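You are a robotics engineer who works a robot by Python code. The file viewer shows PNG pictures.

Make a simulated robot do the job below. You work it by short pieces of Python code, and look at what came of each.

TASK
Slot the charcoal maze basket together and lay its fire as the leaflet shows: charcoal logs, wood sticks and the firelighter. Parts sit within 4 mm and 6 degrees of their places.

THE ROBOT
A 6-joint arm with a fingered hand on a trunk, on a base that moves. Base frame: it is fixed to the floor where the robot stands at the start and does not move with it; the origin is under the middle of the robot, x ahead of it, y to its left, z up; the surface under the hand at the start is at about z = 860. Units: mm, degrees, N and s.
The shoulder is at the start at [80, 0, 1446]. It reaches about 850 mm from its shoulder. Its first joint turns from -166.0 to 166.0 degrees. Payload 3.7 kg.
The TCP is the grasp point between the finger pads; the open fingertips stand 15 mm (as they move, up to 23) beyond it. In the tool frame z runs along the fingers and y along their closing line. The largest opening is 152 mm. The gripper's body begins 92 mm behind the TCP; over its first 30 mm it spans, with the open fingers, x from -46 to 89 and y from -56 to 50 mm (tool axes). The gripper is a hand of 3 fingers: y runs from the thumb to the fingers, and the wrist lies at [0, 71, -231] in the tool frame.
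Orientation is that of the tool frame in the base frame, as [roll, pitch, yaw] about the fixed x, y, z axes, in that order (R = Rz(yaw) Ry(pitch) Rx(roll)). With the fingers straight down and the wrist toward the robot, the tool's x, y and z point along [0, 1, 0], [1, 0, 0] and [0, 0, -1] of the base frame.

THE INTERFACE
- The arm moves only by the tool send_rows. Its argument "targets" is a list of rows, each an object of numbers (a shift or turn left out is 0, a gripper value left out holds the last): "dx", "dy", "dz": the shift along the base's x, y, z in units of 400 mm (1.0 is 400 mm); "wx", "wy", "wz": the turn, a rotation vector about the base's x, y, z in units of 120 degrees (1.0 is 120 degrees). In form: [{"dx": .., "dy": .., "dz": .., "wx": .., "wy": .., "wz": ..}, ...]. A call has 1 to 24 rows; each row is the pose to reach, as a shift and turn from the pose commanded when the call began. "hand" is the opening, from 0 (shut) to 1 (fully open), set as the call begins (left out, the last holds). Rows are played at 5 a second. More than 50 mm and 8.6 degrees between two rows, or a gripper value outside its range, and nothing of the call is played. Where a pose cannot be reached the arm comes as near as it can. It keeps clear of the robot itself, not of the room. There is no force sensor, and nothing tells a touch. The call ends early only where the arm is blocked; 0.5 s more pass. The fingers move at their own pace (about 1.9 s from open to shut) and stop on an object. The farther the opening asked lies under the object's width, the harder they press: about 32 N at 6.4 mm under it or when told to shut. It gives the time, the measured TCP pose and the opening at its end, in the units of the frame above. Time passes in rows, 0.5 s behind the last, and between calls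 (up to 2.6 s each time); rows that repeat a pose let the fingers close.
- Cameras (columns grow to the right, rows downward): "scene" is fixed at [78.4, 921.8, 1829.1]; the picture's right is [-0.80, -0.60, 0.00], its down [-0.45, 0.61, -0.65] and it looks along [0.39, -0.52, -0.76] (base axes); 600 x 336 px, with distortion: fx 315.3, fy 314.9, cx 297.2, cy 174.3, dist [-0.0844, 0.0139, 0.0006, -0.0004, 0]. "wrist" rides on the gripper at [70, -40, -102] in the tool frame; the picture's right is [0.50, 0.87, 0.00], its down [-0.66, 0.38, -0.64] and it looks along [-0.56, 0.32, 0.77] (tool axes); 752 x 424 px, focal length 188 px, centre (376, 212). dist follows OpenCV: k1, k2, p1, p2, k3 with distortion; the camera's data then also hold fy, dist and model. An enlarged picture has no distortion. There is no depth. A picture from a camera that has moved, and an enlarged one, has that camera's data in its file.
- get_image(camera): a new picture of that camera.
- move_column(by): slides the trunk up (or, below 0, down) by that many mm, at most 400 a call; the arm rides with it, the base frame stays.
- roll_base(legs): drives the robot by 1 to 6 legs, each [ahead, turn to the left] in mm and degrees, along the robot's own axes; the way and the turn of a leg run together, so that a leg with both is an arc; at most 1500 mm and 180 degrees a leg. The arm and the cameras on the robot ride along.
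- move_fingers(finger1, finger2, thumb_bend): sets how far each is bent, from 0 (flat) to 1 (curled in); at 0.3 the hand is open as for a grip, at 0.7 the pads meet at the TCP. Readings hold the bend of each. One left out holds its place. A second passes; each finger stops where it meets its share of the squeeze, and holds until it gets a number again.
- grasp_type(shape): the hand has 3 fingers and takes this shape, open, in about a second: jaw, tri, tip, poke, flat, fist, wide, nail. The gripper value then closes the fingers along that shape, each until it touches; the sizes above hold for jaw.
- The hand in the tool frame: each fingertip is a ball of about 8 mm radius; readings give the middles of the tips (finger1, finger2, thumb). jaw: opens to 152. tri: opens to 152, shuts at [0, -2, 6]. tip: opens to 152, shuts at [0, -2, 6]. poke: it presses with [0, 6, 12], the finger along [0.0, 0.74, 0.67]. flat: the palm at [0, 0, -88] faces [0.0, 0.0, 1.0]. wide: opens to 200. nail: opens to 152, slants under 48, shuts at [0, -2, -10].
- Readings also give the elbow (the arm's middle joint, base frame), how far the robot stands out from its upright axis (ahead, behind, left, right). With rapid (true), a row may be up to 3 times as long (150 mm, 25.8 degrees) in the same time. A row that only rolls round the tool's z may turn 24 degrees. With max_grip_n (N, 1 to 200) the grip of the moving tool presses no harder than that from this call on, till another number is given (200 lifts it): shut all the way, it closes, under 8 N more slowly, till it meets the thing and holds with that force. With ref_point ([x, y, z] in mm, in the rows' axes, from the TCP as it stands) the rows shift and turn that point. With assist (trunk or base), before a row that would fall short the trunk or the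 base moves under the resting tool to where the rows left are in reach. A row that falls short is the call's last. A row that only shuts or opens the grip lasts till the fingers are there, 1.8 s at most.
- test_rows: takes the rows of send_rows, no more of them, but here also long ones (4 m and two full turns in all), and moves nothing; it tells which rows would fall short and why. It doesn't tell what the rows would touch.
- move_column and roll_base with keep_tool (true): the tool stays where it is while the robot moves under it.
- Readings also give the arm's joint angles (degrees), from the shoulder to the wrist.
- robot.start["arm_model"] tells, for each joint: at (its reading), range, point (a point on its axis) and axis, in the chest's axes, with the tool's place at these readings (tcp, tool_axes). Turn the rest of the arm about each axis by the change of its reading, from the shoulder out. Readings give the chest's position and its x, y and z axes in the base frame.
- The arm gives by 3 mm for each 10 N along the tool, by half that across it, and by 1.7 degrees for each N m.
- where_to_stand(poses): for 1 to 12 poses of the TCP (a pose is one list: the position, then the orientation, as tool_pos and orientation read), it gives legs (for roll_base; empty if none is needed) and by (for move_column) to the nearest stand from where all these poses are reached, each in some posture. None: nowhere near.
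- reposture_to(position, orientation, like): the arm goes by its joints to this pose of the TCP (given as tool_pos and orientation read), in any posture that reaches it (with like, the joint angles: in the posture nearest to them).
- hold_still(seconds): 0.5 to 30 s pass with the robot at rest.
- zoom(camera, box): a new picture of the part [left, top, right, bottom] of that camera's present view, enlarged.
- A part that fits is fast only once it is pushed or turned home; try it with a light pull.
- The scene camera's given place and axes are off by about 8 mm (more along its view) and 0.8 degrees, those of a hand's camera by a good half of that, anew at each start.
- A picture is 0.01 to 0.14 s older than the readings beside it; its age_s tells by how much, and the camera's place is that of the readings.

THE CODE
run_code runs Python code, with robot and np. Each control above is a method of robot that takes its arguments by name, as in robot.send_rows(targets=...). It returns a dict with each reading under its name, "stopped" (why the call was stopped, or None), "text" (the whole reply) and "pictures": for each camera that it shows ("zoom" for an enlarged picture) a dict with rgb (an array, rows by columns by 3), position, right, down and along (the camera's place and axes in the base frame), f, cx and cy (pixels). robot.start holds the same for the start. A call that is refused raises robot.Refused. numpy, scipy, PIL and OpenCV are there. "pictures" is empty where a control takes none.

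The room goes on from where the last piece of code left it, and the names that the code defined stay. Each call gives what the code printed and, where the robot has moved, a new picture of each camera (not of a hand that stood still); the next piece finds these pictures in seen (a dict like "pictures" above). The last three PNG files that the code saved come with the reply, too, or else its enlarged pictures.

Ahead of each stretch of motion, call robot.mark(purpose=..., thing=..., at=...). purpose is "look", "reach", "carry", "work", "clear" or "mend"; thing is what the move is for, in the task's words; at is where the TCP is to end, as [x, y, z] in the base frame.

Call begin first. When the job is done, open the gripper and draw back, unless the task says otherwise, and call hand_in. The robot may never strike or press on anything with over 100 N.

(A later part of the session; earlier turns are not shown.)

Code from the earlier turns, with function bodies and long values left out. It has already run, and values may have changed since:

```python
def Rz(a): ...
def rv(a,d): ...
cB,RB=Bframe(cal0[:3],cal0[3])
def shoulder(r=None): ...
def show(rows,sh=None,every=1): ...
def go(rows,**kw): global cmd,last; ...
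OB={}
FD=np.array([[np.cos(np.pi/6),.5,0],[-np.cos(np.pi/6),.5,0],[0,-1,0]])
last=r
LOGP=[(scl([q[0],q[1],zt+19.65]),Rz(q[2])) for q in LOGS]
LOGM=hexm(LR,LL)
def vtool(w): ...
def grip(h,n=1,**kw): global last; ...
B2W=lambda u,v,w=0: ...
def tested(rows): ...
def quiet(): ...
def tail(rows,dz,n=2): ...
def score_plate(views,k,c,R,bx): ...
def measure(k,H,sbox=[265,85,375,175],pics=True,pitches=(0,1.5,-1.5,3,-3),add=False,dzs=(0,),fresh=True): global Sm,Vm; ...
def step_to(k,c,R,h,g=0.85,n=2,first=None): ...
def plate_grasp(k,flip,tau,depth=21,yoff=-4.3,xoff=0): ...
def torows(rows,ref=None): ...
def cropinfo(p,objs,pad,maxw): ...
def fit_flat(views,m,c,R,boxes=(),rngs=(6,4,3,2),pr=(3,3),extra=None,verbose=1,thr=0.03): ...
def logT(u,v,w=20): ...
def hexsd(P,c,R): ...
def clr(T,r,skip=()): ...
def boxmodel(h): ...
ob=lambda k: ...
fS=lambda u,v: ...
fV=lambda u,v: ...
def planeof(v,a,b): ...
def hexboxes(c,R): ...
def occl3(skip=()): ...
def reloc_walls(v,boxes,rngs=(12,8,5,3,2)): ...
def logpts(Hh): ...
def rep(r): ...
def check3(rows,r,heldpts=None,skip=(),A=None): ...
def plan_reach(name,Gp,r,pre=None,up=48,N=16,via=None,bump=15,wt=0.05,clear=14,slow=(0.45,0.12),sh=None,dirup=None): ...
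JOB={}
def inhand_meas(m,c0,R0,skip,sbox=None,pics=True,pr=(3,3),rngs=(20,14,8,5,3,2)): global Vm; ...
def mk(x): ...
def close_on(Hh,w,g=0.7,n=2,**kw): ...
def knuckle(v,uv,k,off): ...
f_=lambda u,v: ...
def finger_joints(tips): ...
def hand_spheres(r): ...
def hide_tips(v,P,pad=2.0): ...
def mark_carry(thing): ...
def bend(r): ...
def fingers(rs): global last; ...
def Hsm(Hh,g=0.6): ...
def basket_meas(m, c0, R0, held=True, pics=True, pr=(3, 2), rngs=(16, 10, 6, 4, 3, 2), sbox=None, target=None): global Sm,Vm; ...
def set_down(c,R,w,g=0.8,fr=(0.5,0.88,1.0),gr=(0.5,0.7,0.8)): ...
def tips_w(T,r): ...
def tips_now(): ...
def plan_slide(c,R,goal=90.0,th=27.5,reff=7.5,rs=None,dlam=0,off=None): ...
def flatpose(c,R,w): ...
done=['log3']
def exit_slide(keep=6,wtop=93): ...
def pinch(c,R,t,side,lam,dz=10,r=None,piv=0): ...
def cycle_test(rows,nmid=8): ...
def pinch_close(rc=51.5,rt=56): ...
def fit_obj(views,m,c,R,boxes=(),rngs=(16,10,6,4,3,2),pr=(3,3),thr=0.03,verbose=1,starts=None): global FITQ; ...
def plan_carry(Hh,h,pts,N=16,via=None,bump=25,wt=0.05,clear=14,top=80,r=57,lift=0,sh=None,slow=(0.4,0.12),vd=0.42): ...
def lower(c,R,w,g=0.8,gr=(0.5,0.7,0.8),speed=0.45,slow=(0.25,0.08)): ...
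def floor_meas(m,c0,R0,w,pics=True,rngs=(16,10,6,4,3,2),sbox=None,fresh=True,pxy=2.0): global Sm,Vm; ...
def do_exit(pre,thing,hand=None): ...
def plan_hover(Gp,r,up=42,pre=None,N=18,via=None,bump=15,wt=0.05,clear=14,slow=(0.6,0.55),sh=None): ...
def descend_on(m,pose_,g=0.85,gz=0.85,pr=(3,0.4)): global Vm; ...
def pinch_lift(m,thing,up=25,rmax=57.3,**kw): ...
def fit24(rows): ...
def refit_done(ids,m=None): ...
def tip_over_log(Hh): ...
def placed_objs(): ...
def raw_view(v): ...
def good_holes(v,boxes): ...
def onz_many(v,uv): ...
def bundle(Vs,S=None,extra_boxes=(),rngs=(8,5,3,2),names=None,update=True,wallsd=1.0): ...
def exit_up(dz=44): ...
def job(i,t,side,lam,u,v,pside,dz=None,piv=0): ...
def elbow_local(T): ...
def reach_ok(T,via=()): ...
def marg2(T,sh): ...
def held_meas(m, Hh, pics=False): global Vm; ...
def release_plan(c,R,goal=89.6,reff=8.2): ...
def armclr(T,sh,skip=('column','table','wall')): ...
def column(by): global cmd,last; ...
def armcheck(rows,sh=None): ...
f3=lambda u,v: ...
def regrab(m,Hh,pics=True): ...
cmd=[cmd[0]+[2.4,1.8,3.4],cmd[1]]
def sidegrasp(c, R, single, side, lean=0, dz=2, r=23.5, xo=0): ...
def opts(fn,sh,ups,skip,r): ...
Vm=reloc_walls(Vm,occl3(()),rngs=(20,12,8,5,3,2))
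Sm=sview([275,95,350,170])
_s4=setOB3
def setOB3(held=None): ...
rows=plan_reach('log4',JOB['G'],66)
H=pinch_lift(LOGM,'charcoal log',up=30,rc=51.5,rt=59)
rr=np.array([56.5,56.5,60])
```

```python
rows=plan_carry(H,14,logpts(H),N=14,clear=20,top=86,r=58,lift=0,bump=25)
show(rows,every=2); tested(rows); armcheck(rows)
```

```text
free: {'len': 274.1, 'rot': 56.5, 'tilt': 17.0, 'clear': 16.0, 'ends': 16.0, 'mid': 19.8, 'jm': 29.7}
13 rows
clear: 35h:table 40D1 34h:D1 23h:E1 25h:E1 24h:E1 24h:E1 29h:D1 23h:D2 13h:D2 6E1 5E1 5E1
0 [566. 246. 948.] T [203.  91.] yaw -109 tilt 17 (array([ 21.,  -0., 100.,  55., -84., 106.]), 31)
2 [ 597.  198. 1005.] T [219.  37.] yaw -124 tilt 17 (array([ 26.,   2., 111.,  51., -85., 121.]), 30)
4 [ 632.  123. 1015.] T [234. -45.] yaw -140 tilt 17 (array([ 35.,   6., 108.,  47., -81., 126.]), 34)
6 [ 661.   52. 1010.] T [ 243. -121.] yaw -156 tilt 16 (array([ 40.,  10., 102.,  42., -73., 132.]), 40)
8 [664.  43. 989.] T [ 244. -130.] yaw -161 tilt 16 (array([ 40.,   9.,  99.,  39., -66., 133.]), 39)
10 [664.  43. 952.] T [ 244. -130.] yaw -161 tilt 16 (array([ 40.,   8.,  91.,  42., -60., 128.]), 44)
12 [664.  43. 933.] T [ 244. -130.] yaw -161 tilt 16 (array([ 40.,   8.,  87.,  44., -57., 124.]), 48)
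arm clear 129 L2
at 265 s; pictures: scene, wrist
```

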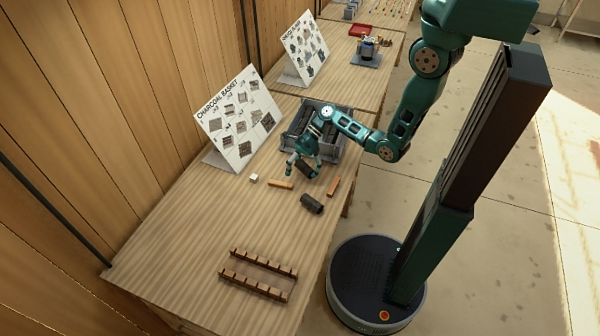

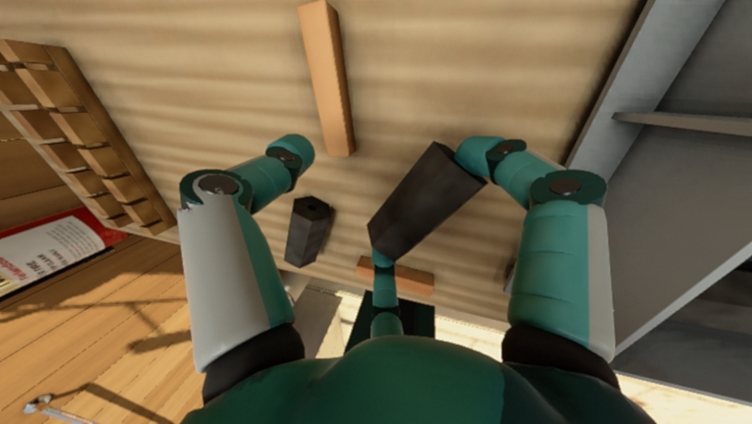

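```python
mark_carry('charcoal log'); go(rows)
c,R,H=held_meas(LOGM,H,pics=True)
print(tips_w(vtool(Vm),np.array([56.5,55.5,60])))
```

```text
t 267.6 pos [664.9  43.5 933.5] err [0.73 0.57 0.41] rot [-0.01  0.35  0.08] w 86.2 stop None
  r [56.88 54.87 60.  ] z [5.8 6.  5.7] q [ 40.   8.  87.  43. -57. 125.]
obj corr [-0.01  0.07 -0.23 -0.18  0.25 -0.08] score 126 n 163 inl 0.90
moved in the grip [-0.01  0.07 -0.23]
n 272 med 0.42 inl 0.79 sd 
cam corr [ 0.15  0.02  0.02 -0.    0.21  0.02]
vision-cmd [ 0.38 -0.17  0.98] object uvw [-57.56  -0.25  34.97] rot [-0.22  0.33  0.12]
[[  -9.73    0.58   39.9 ]
 [-106.7    -1.33   40.1 ]
 [ -60.72   84.25   64.03]]
at 268 s; pictures: scene, wrist, a.png
```

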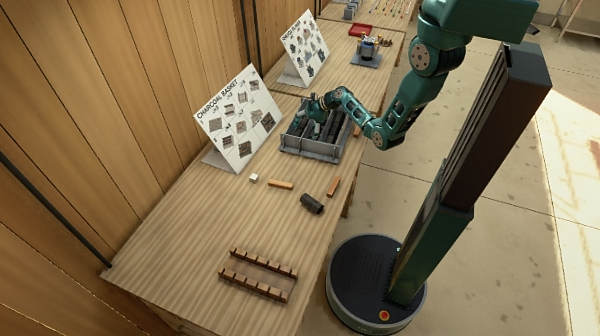

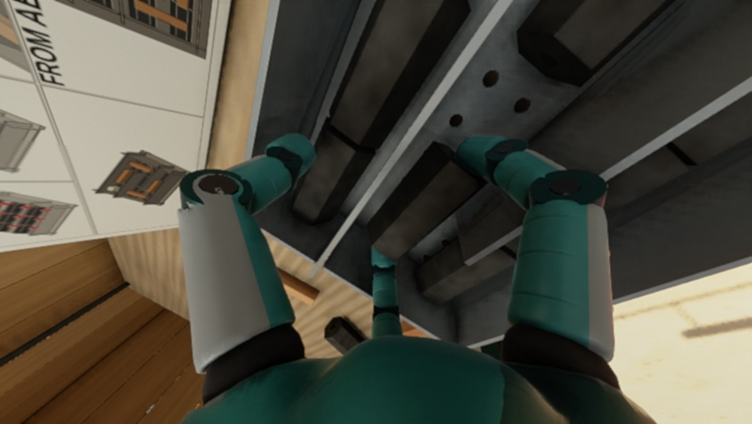

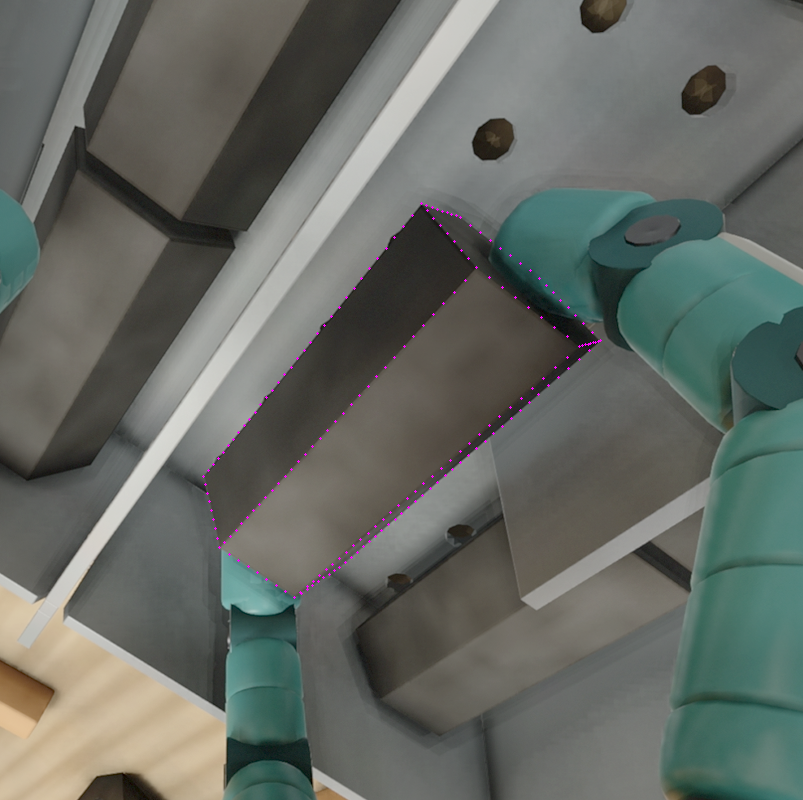

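```python
set_down(c,rv(RB[:,0],-2.4)@R,20.0)
c,R=floor_meas(LOGM,cmd[0]+cmd[1]@H[0],cmd[1]@H[1],20,pics=False)
print(tips_w(vtool(Vm),np.array([56.5,55.5,60])))
c,R,rows=release_plan(c,R,goal=90.0)
```

```text
move [ -0.38  -0.2  -14.4 ] [ 1.31 -0.24 -0.09]
t 268.5 pos [664.4  42.5 919.1] err [ 0.54 -0.74  0.41] rot [ 0.15  0.41 -0.23] w 86.2 stop None
  r [56.88 54.87 60.  ] z [5.8 6.  5.7] q [ 40.   7.  84.  46. -54. 121.]
n 235 med 0.32 inl 0.74 sd 
cam corr [ 1.59 -0.97  0.73  0.07  0.22  0.07]
vision-cmd [ 0.35 -0.63  1.1 ]
obj corr [ 0.19 -0.92  0.08  0.2   0.07 -0.23] score 119 n 164 inl 0.89
object uvw [-58.16  -0.62  20.08] rot [ 0.2   0.05 -0.39]
[[ -10.34   -0.25   25.19]
 [-107.33   -1.25   25.16]
 [ -60.59   83.35   51.01]]
offset 1.1016366639696642
I 0 tip offset 0.2 from -5.1 to -38.9 tip v -3.0 -> -1.6 -> -1.0
clear: 1D2 1D2 3D2 5D2 3D2 3D2 3D2 3D2
W to log [3.3, 9.1, 20.1, 29.8, 35.5, 35.5, 35.5] joint margin [52, 50, 47, 42, 38, 36, 39, 39] max turn 6.5
t 269.9 pos [664.3  42.5 919. ] err [ 0.44 -0.74  0.31] rot [ 0.02  0.47 -0.23] w 107.7 stop None
  r [62.47 61.99 63.3 ] z [5.7 6.4 6.3] q [ 40.   8.  84.  46. -54. 121.]
n 230 med 0.33 inl 0.76 sd 
cam corr [ 1.55 -0.89  0.68  0.05  0.21  0.07]
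vision-cmd [ 0.33 -0.66  0.84]
obj corr [ 0.04 -0.44  0.07 -0.18  0.02  0.02] score 131 n 181 inl 0.85
object uvw [-58.12  -1.07  20.07] rot [-0.18  0.   -0.36]
I 0 tip offset 1.0 from -5.1 to -39.4 tip v -3.1 -> -2.7 -> -1.7
clear: 1D2 1D2 2D2 4D2 3D2 2D2 2D2 2D2
W to log [2.9, 8.9, 20.1, 29.8, 35.5, 35.5, 35.5] joint margin [52, 50, 47, 43, 38, 37, 39, 40] max turn 6.5
at 270 s; pictures: scene, wrist, z.png, a.png
```

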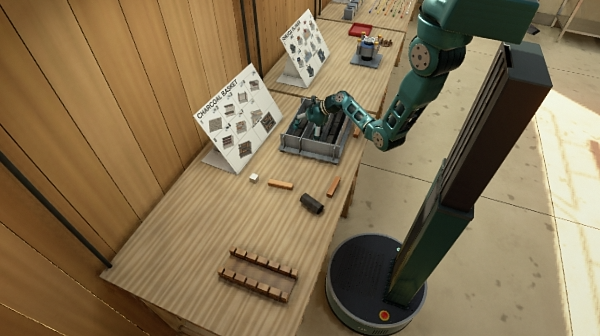

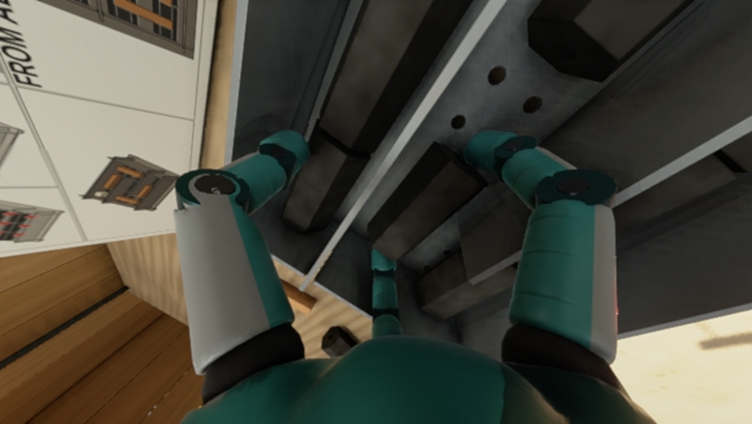

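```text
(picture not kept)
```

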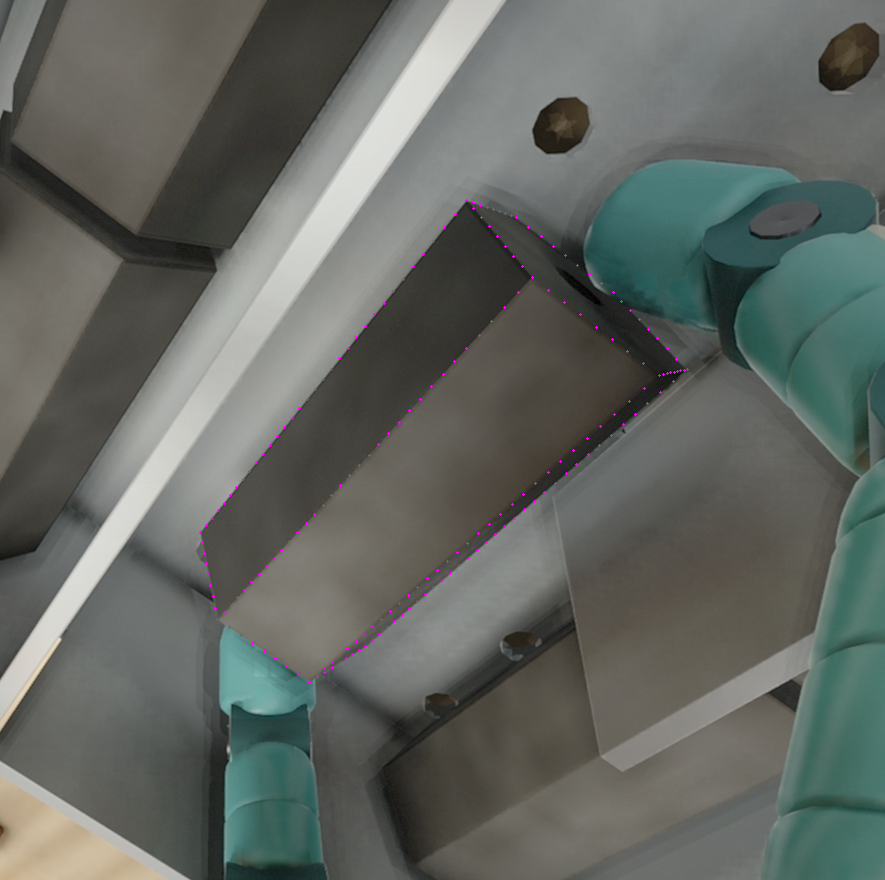

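```python
rows=plan_slide(c,R,goal=90.0,reff=8.2,dlam=-3.5,off=0.6)[1:]
tested(rows); robot.mark(purpose='work',thing='charcoal log',at=rows[-1][0].tolist())
go(rows)
c,R=floor_meas(LOGM,B2W(-90,0,20),R,20,sbox=[275,95,350,170])
```

```text
I 0 tip offset 0.6 from -5.1 to -39.2 tip v -3.1 -> -2.8 -> -1.7
clear: 1D2 1D2 4D2 7D2 6D2 5D2 5D2 6D2
W to log [3.1, 9.1, 20.2, 29.9, 35.6, 35.6, 35.6] joint margin [52, 48, 44, 41, 36, 34, 37, 37] max turn 6.7
t 271.7 pos [658.8  65.3 950.6] err [-0.72  0.62 -0.12] rot [ 0.08  0.34 -0.03] w 108.2 stop None
  r [63.97 61.99 63.3 ] z [5.4 6.4 6.3] q [ 46.  19.  72.  57. -72. 135.]
n 317 med 0.29 inl 0.82 sd 
cam corr [ 0.7   0.52 -0.24 -0.04  0.17  0.07]
vision-cmd [-0.57 -0.2   0.91]
obj corr [-0.05 -0.58  0.    0.   -0.09 -0.54] score 127 n 174 inl 0.87
object uvw [-90.05  -0.57  20.  ] rot [ 0.01 -0.12 -0.9 ]
at 272 s; pictures: scene, wrist, a.png, b.png
```

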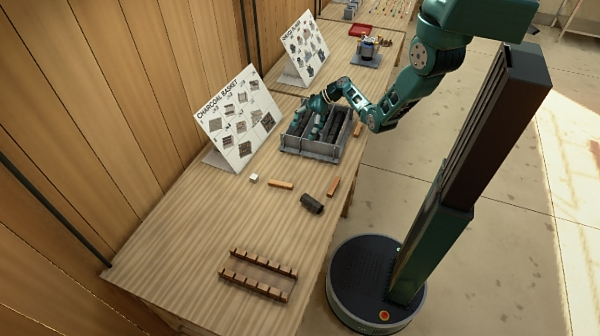

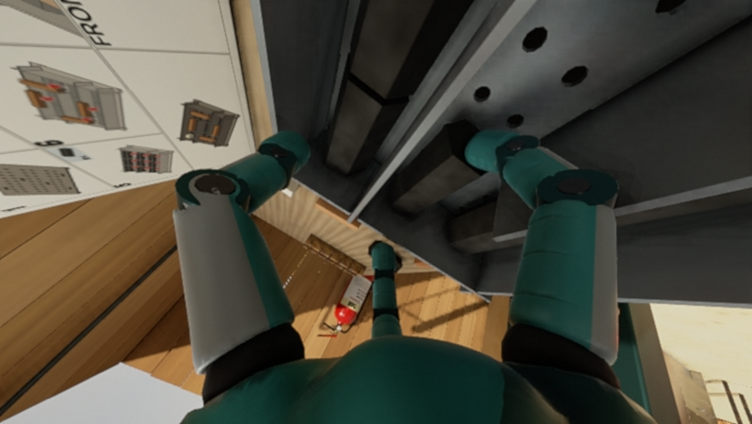

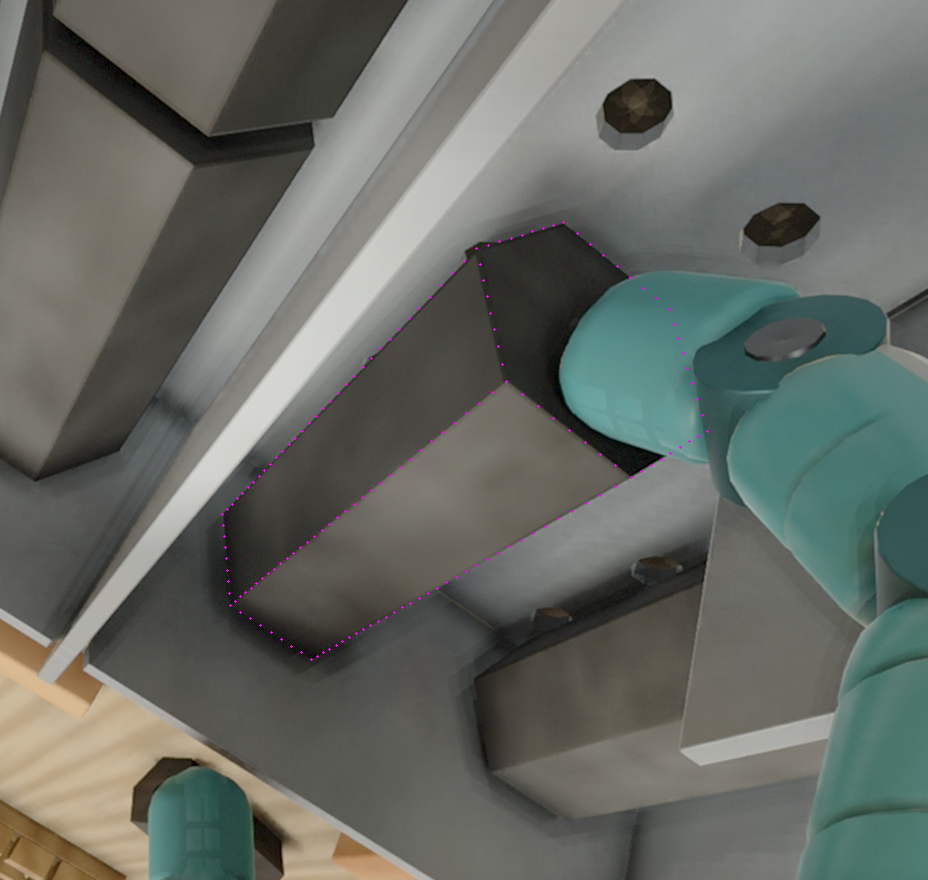

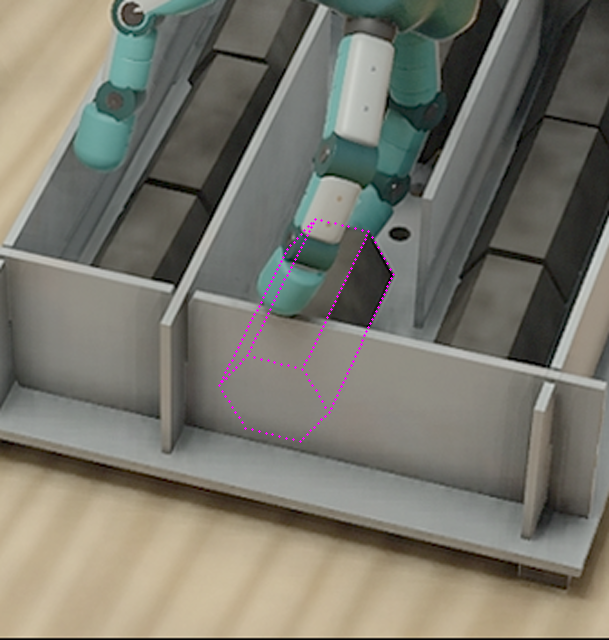

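```python
LOGP[4]=flatpose(c,R,20); done.append('log4')
pre=exit_slide()
job(5,2,1,17,0,0,1,dz=10)
rows=plan_reach('log5',JOB['G'],66,pre=pre)
show(rows,every=2); armcheck(rows); print([round(marg2(x,shoulder())[0]) for x in rows]); cycle_test(rows)
```

```text
psi pick -97 place -163
free: {'len': 372.1, 'rot': 64.8, 'tilt': 17.1, 'clear': 6.6, 'ends': 6.6, 'mid': 13.8, 'jm': 29.7}
16 rows
clear: 4log4 12D2 20D2 27E1 35D2 24E1 22E1 41E1 61log5 48log5 38log5 32log5 21log5 8log5 6log5 6log5
0 [661.  60. 963.] T [ 246. -113.] yaw -164 tilt 27 (array([ 46.,  17.,  79.,  53., -72., 136.]), 36)
2 [661.  59. 989.] T [ 246. -114.] yaw -163 tilt 17 (array([ 41.,  11.,  95.,  42., -71., 139.]), 33)
4 [ 624.  124. 1002.] T [226. -42.] yaw -150 tilt 16 (array([ 34.,   4., 108.,  43., -76., 136.]), 36)
6 [574. 201. 996.] T [198.  46.] yaw -135 tilt 16 (array([ 25.,  -4., 115.,  46., -79., 130.]), 32)
8 [520. 275. 978.] T [165. 131.] yaw -120 tilt 16 (array([ 13., -10., 117.,  48., -77., 124.]), 30)
10 [465. 343. 960.] T [129. 211.] yaw -104 tilt 17 (array([ -2., -13., 116.,  49., -73., 119.]), 31)
12 [453. 357. 941.] T [122. 227.] yaw -97 tilt 17 (array([ -5., -13., 111.,  52., -73., 112.]), 36)
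14 [453. 357. 912.] T [122. 227.] yaw -97 tilt 17 (array([ -5., -12., 104.,  54., -69., 107.]), 43)
15 [453. 357. 904.] T [122. 227.] yaw -97 tilt 17 (array([ -5., -12., 103.,  54., -68., 105.]), 44)
arm clear 147 L2
[36, 34, 33, 34, 34, 30, 25, 20, 16, 12, 11, 11, 12, 12, 12, 12]
free: {'len': 441.4, 'rot': 65.7, 'tilt': 17.0, 'clear': 12.1, 'ends': 12.1, 'mid': 13.9, 'jm': 28.7}
[34, 30, 33, 44, 44, 31, 29, 29, 29, 31, 33, 36, 41, 42, 42]
every row is in reach
fingertips at the last pose, as now bent (base frame): [[671.0, -76.0, 910.0], [640.0, 29.0, 910.0], [742.0, 4.0, 937.0]]
at 272 s; pictures: scene, wrist
```

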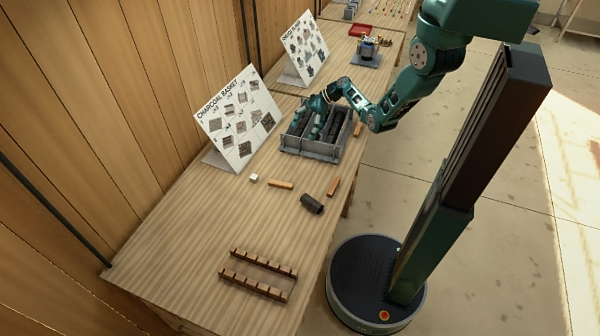

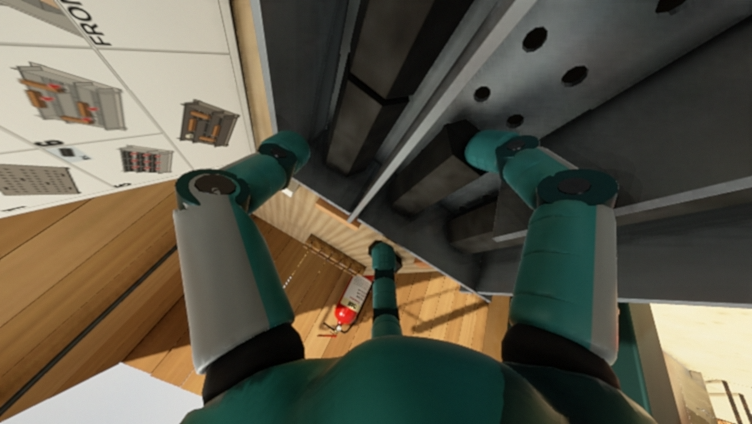

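```python
do_exit(pre,'charcoal log')
rows=plan_reach('log5',JOB['G'],66); tested(rows)
robot.mark(purpose='reach',thing='charcoal log',at=JOB['G'][0].tolist())
go(rows,hand=116/152)
H=inhand_meas(LOGM,*LOGP[5],('log5',))
```

```text
t 273.0 pos [661.5  57.4 991.4] err [ 0.1  -1.23 -1.27] rot [-0.2   0.21  0.08] w 108.2 stop None
  r [63.97 61.99 63.3 ] z [5.4 6.4 6.3] q [ 40.  11.  97.  40. -70. 139.]
free: {'len': 372.1, 'rot': 64.8, 'tilt': 17.1, 'clear': 6.6, 'ends': 6.6, 'mid': 13.8, 'jm': 29.8}
13 rows
clear: 28E1 34D2 25E1 22E1 38E1 62log5 48log5 38log5 33log5 21log5 8log5 6log5 6log5
t 276.1 pos [455.2 356.9 905.1] err [2.14 0.36 0.74] rot [-0.26 -0.28 -0.04] w 112.6 stop None
  r [66.42 65.51 66.5 ] z [5.5 6.  6. ] q [ -5. -12. 103.  54. -68. 106.]
obj corr [ 0.03  0.3   0.75  0.36 -0.03  0.13] score 127 n 195 inl 0.83
in hand - plan [-0.57  0.12  0.68] (object axes [-0.57  0.08 -0.68] ) rot [0.5  0.35 0.17]
at 276 s; pictures: scene, wrist, a.png
```

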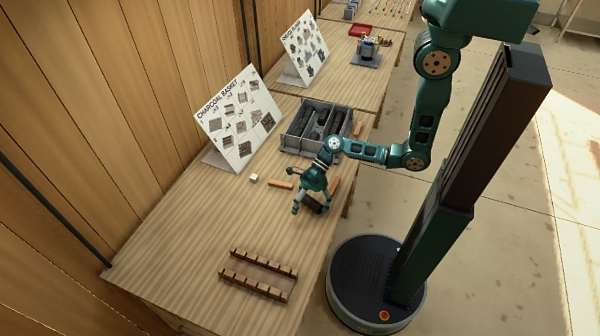

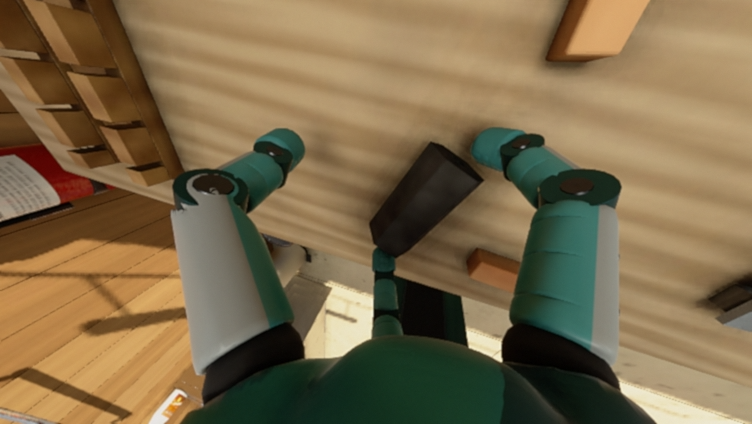

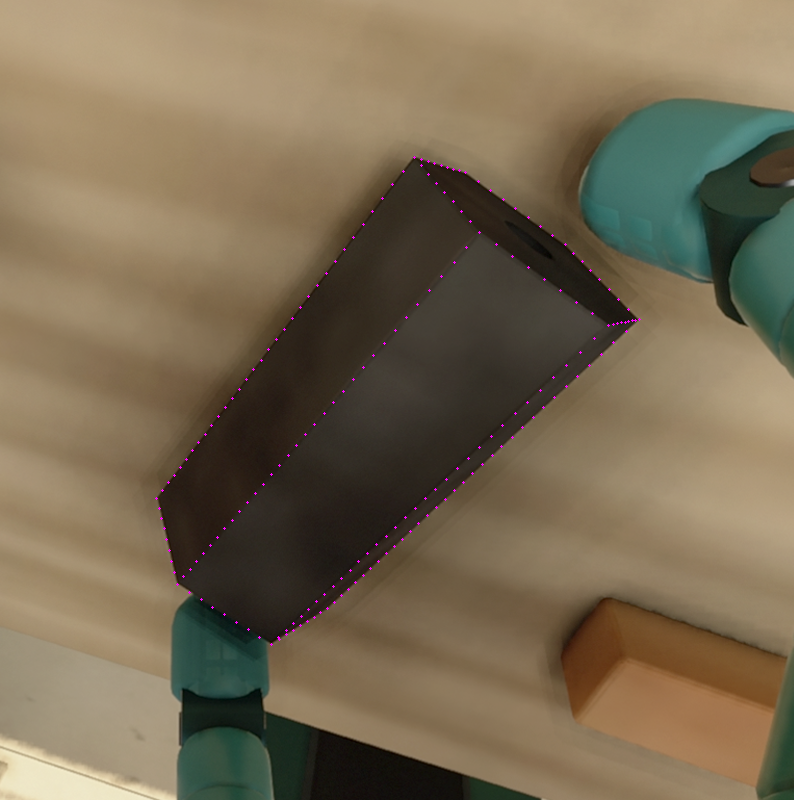

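```python
H=pinch_lift(LOGM,'charcoal log',up=30,rc=51.5,rt=59)
print(last['fingertips'])
```

```text
t 277.1 pos [455.1 357.  904.8] err [2.04 0.46 0.44] rot [-0.16 -0.29 -0.04] w 86.0 stop None
  r [56.73 55.71 59.1 ] z [5.5 5.9 6. ] q [ -5. -12. 103.  54. -68. 106.]
  bend [0.45, 0.45, 0.44]
obj corr [ 1.57  1.59  2.1  -0.09 -0.06 -0.4 ] score 107 n 161 inl 0.81
in hand - plan [ 0.6  -1.34  0.08] (object axes [0.6  1.3  0.31] ) rot [ 0.54  0.69 -0.16]
t 278.2 pos [451.2 355.6 934.3] err [-1.86 -0.94 -0.06] rot [-0.25 -0.18 -0.04] w 86.0 stop None
  r [56.73 55.71 59.1 ] z [5.5 5.9 6. ] q [ -5. -13. 110.  52. -72. 111.]
obj corr [-1.76 -1.86  0.86  0.12 -0.18 -0.04] score 116 n 162 inl 0.85
in hand - plan [ 0.59 -1.35  0.23] (object axes [0.59 1.36 0.18] ) rot [ 0.81  0.86 -0.17]
[[49.4, 27.9, 5.5], [-48.1, 28.1, 5.9], [-0.3, -59.1, 6.0]]
at 278 s; pictures: scene, wrist, z.png, a.png
```

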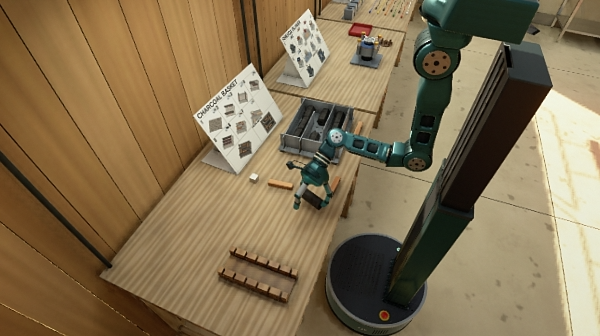

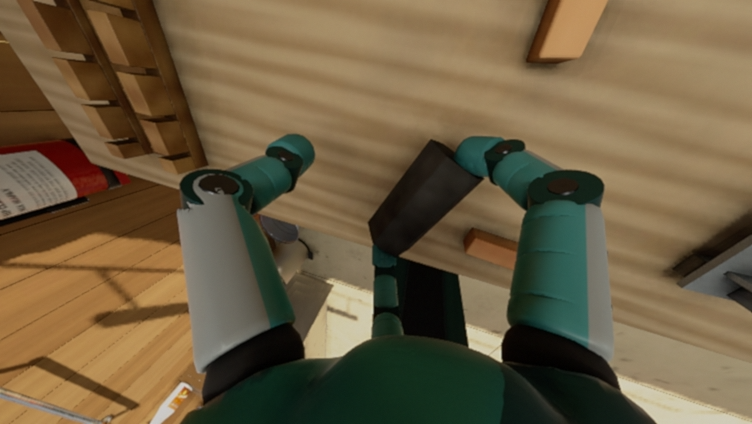

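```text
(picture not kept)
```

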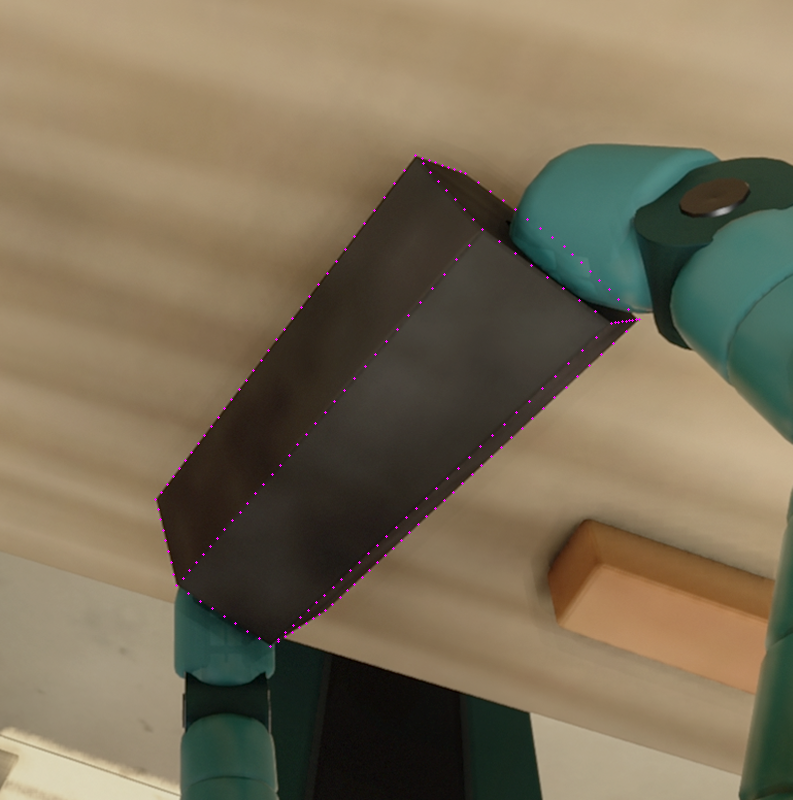

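```python
JOB['v']=1.5; JOB['u']=0.0
rows=plan_carry(H,52,logpts(H),N=16,clear=20,top=86,r=58,lift=0,bump=25,slow=(0.4,0.2))
show(rows,every=3); tested(rows); armcheck(rows)
assert min(marg2(x,shoulder())[0] for x in rows)>5
mark_carry('charcoal log'); go(rows)
c,R,H=held_meas(LOGM,H,pics=True)
print(tips_w(vtool(Vm),np.array([56.5,55.5,59])))
```

```text
free: {'len': 457.0, 'rot': 65.6, 'tilt': 17.2, 'clear': 15.7, 'ends': 15.7, 'mid': 19.5, 'jm': 28.2}
13 rows
clear: 32h:table 45h:table 52h:stick1 66h:stick1 49h:E1 21h:E1 22h:E1 24h:E1 26h:E1 28h:D2 27h:D1 19h:D1 11h:D1
0 [459. 349. 946.] T [125. 218.] yaw -101 tilt 17 (array([ -3., -14., 113.,  51., -71., 115.]), 34)
3 [538. 243. 995.] T [175.  95.] yaw -121 tilt 17 (array([ 20.,  -8., 119.,  49., -81., 121.]), 28)
6 [ 614.  120. 1018.] T [216. -43.] yaw -139 tilt 17 (array([ 37.,   4., 111.,  48., -83., 125.]), 32)
9 [ 679.   -5. 1015.] T [ 246. -181.] yaw -158 tilt 16 (array([ 46.,  16.,  94.,  44., -73., 128.]), 42)
12 [682. -13. 976.] T [ 247. -189.] yaw -162 tilt 17 (array([ 46.,  15.,  87.,  44., -65., 125.]), 47)
arm clear 168 fat
t 281.4 pos [681.2 -13.3 976. ] err [-1.18 -0.34 -0.31] rot [-0.29  0.23  0.22] w 86.0 stop None
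  r [56.73 55.71 59.1 ] z [5.5 5.9 6. ] q [ 46.  15.  87.  43. -65. 125.]
obj corr [ 0.05  0.22 -0.07 -0.36  0.32 -0.15] score 96 n 160 inl 0.79
moved in the grip [ 0.05  0.22 -0.07]
n 462 med 0.47 inl 0.75 sd 
cam corr [ 1.61  0.38  0.32 -0.03  0.18  0.03]
vision-cmd [ 0.47 -0.92 -0.09] object uvw [ 0.73  0.6  72.05] rot [-0.53  0.28 -0.03]
[[ 48.86  -0.32  82.79]
 [-48.13  -0.35  81.42]
 [ -0.88  83.28 106.1 ]]
at 281 s; pictures: scene, wrist, a.png
```

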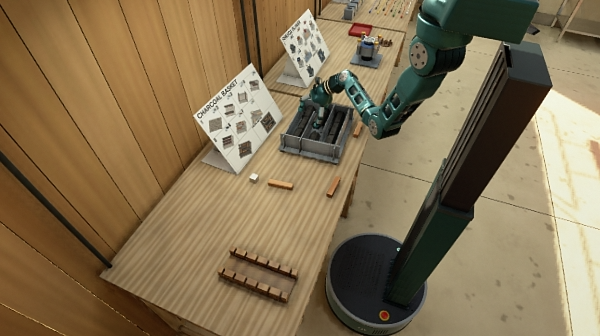

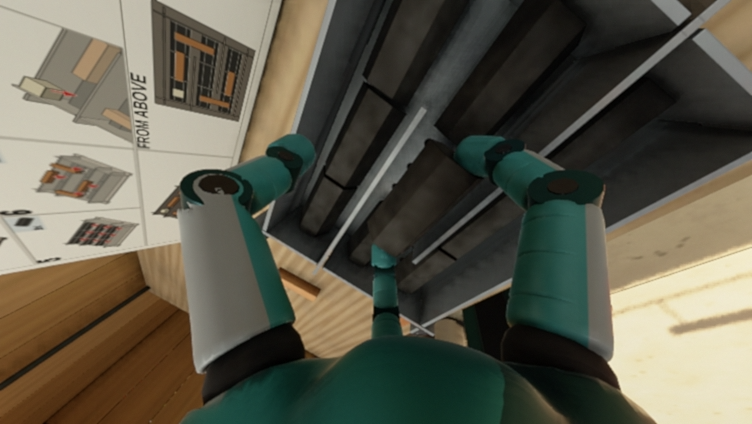

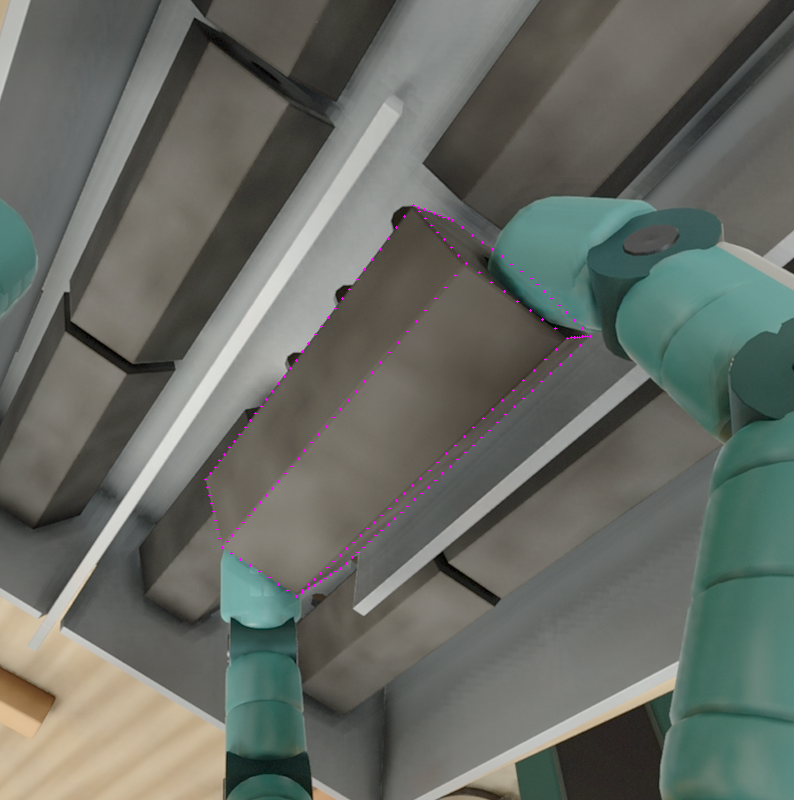

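```python
rows=lower(c,R,40.0); setOB3('log5'); check3(rows,56.5,logpts(H)); tested(rows)
go(rows)
c,R,H=held_meas(LOGM,H,pics=True)
print(tips_w(vtool(Vm),np.array([56.5,55.5,59])))
```

```text
move [ -0.67   0.61 -31.94] [ 0.26 -0.2   0.03]
clear: 3h:log4 3h:log4 3h:log4 1log4
t 282.6 pos [683.  -15.2 943.5] err [ 0.24 -3.07 -0.87] rot [ 0.16  0.13 -0.  ] w 86.0 stop None
  r [56.73 55.71 59.1 ] z [5.5 5.9 6. ] q [ 46.  15.  80.  47. -60. 120.]
obj corr [-0.01  0.08 -0.   -0.23  0.04 -0.03] score 145 n 160 inl 0.97
moved in the grip [-0.01  0.08 -0.  ]
n 343 med 0.39 inl 0.81 sd 
cam corr [ 0.49  0.35  0.46 -0.13  0.24  0.03]
vision-cmd [ 1.01 -0.56  0.58] object uvw [ 0.49  1.83 40.59] rot [-0.32  0.54 -0.08]
[[ 48.67   0.73  51.14]
 [-48.32   0.74  50.14]
 [ -0.95  84.17  75.28]]
at 283 s; pictures: scene, wrist, a.png
```

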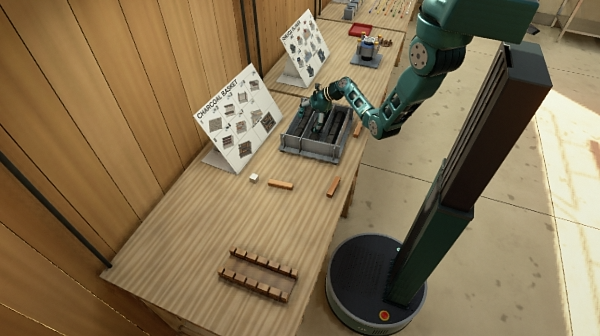

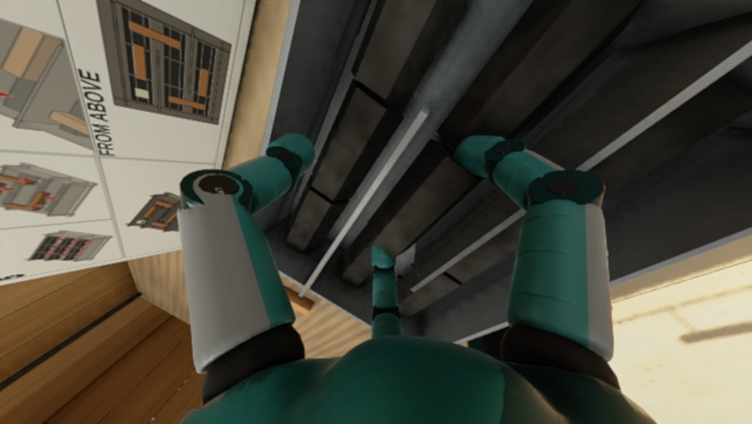

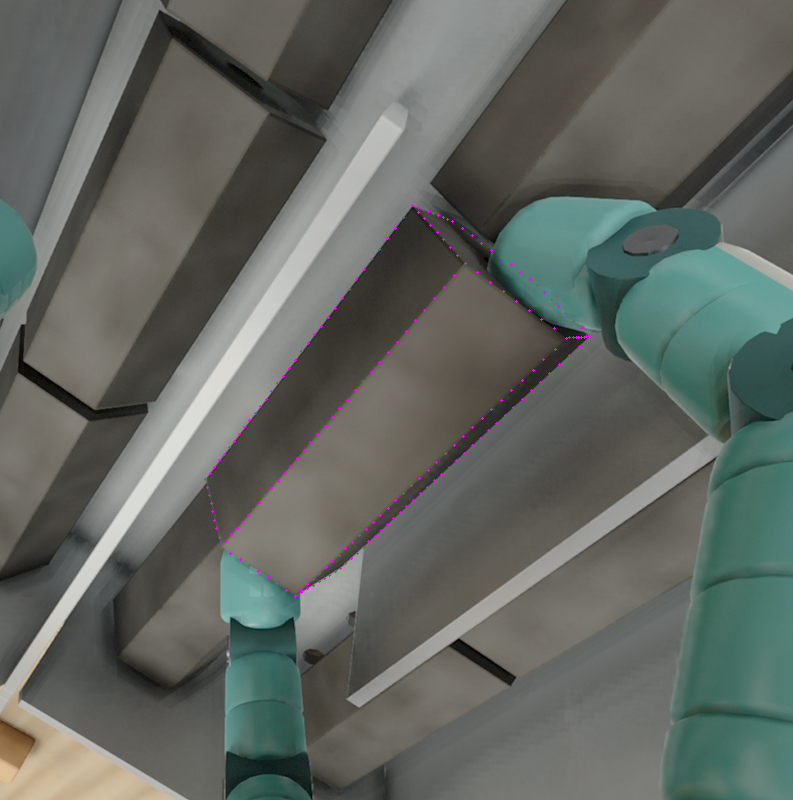

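```python
robot.mark(purpose='clear',thing='charcoal log',at=cmd[0].tolist())
grip(105/152)
JOB['v']=0
c,R=floor_meas(LOGM,B2W(0.5,0,20),R,20,sbox=[275,95,350,170])
```

```text
t 283.7 pos [683.5 -13.7 945.3] err [ 0.74 -1.57  0.93] rot [ 0.16  0.13 -0.  ] w 102.8 stop None
  r [59.97 57.99 62.3 ] z [7.8 5.9 6.9] q [ 46.  15.  80.  46. -60. 120.]
n 348 med 0.35 inl 0.78 sd 
cam corr [ 1.23  0.1   0.07 -0.09  0.2  -0.08]
vision-cmd [ 1.12 -0.74  1.27]
obj corr [ 2.68 -4.23 -0.07 -0.13 -0.08 -0.48] score 154 n 219 inl 0.82
object uvw [ 3.17 -4.23 19.94] rot [-0.13 -0.1  -0.55]
at 284 s; pictures: scene, wrist, a.png, b.png
```

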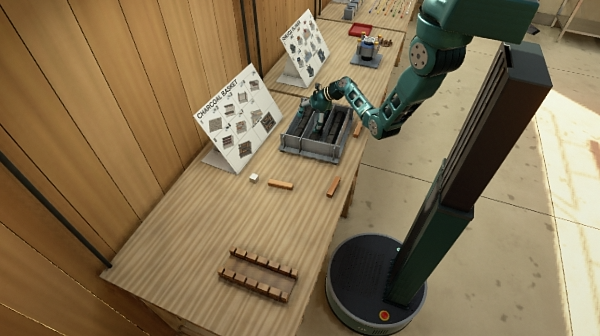

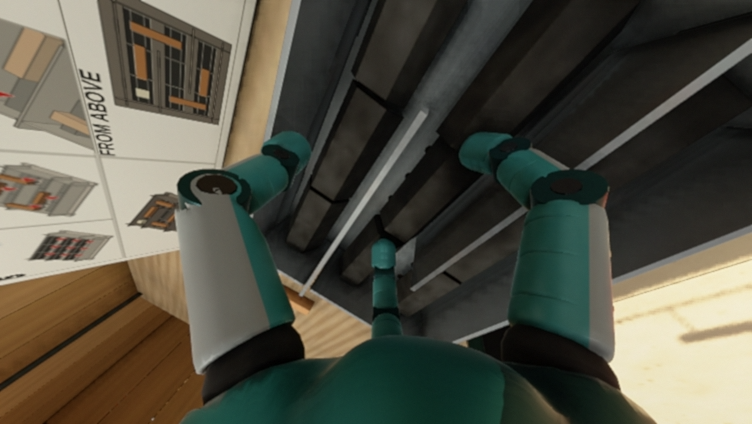

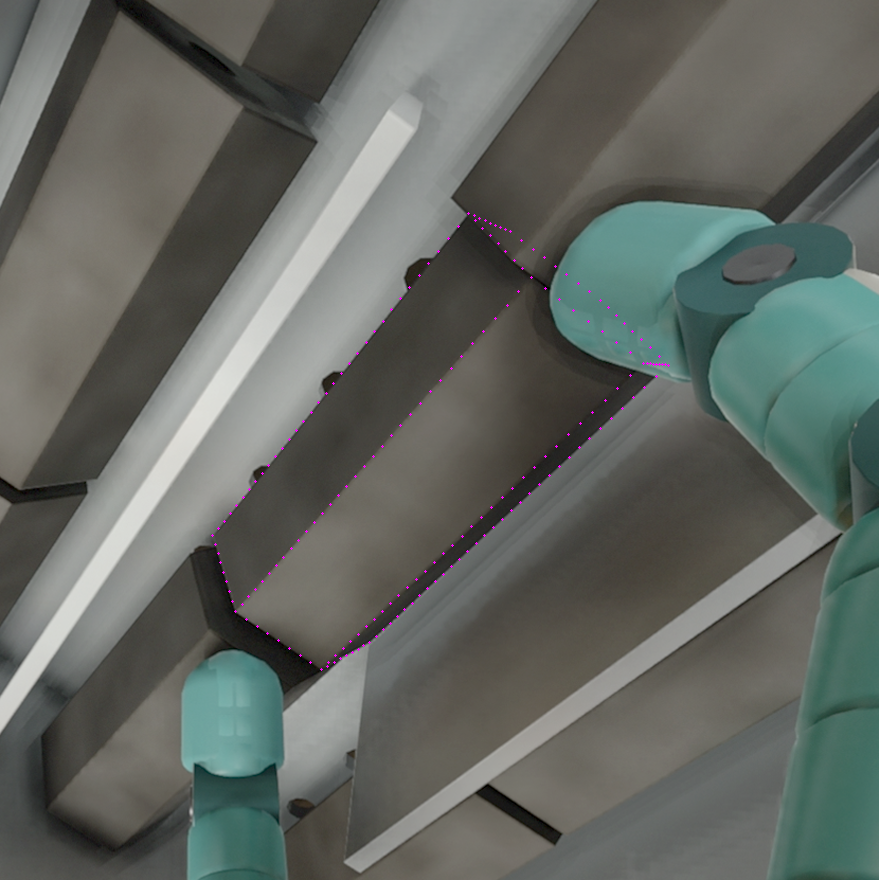

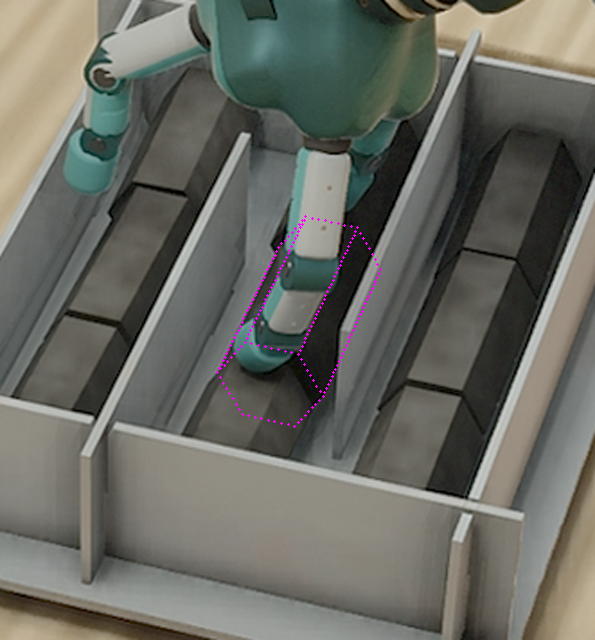

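```python
LOGP[5]=flatpose(c,R,20); done.append('log5')
out=bundle([Vm],Sm,names=['log5','log4','log0','log8','log6','log2'],wallsd=0.6,update=False)
print(FD, last['bend'], last['fingertips']); quiet()
```

```text
holes [0]
n 1755 med 0.18 inl 0.9 sd 
cam [ 1.19 -0.24  0.2  -0.07  0.18 -0.1 ]
walls {'L1': [-0.0, -0.0, 0.1, 0.0], 'L2': [-0.0, -0.1, 0.0, 0.1], 'E1': [-0.0, 0.0, -0.0, -0.0], 'E2': [-0.0, 0.1, 0.0, 0.0], 'D1': [-0.0, -0.1, -0.1, -0.0], 'D2': [-0.2, 0.2, -0.1, -0.0]}
  log5 [ 3.4 -4.3 20. ] yaw -0.6
  log4 [-91.2  -0.8  20. ] yaw -1.6
  log0 [90.2 -0.2 20. ] yaw 0.4
  log8 [-0.8 71.3 20. ] yaw -1.3
  log6 [-91.5  73.4  20. ] yaw -1.3
  log2 [  2.4 -73.4  20. ] yaw -0.5
[[ 0.87  0.5   0.  ]
 [-0.87  0.5   0.  ]
 [ 0.   -1.    0.  ]] [0.43, 0.44, 0.43] [[52.1, 29.7, 7.8], [-50.1, 29.2, 5.9], [0.2, -62.3, 6.9]]
at 284 s; pictures: z.png
```

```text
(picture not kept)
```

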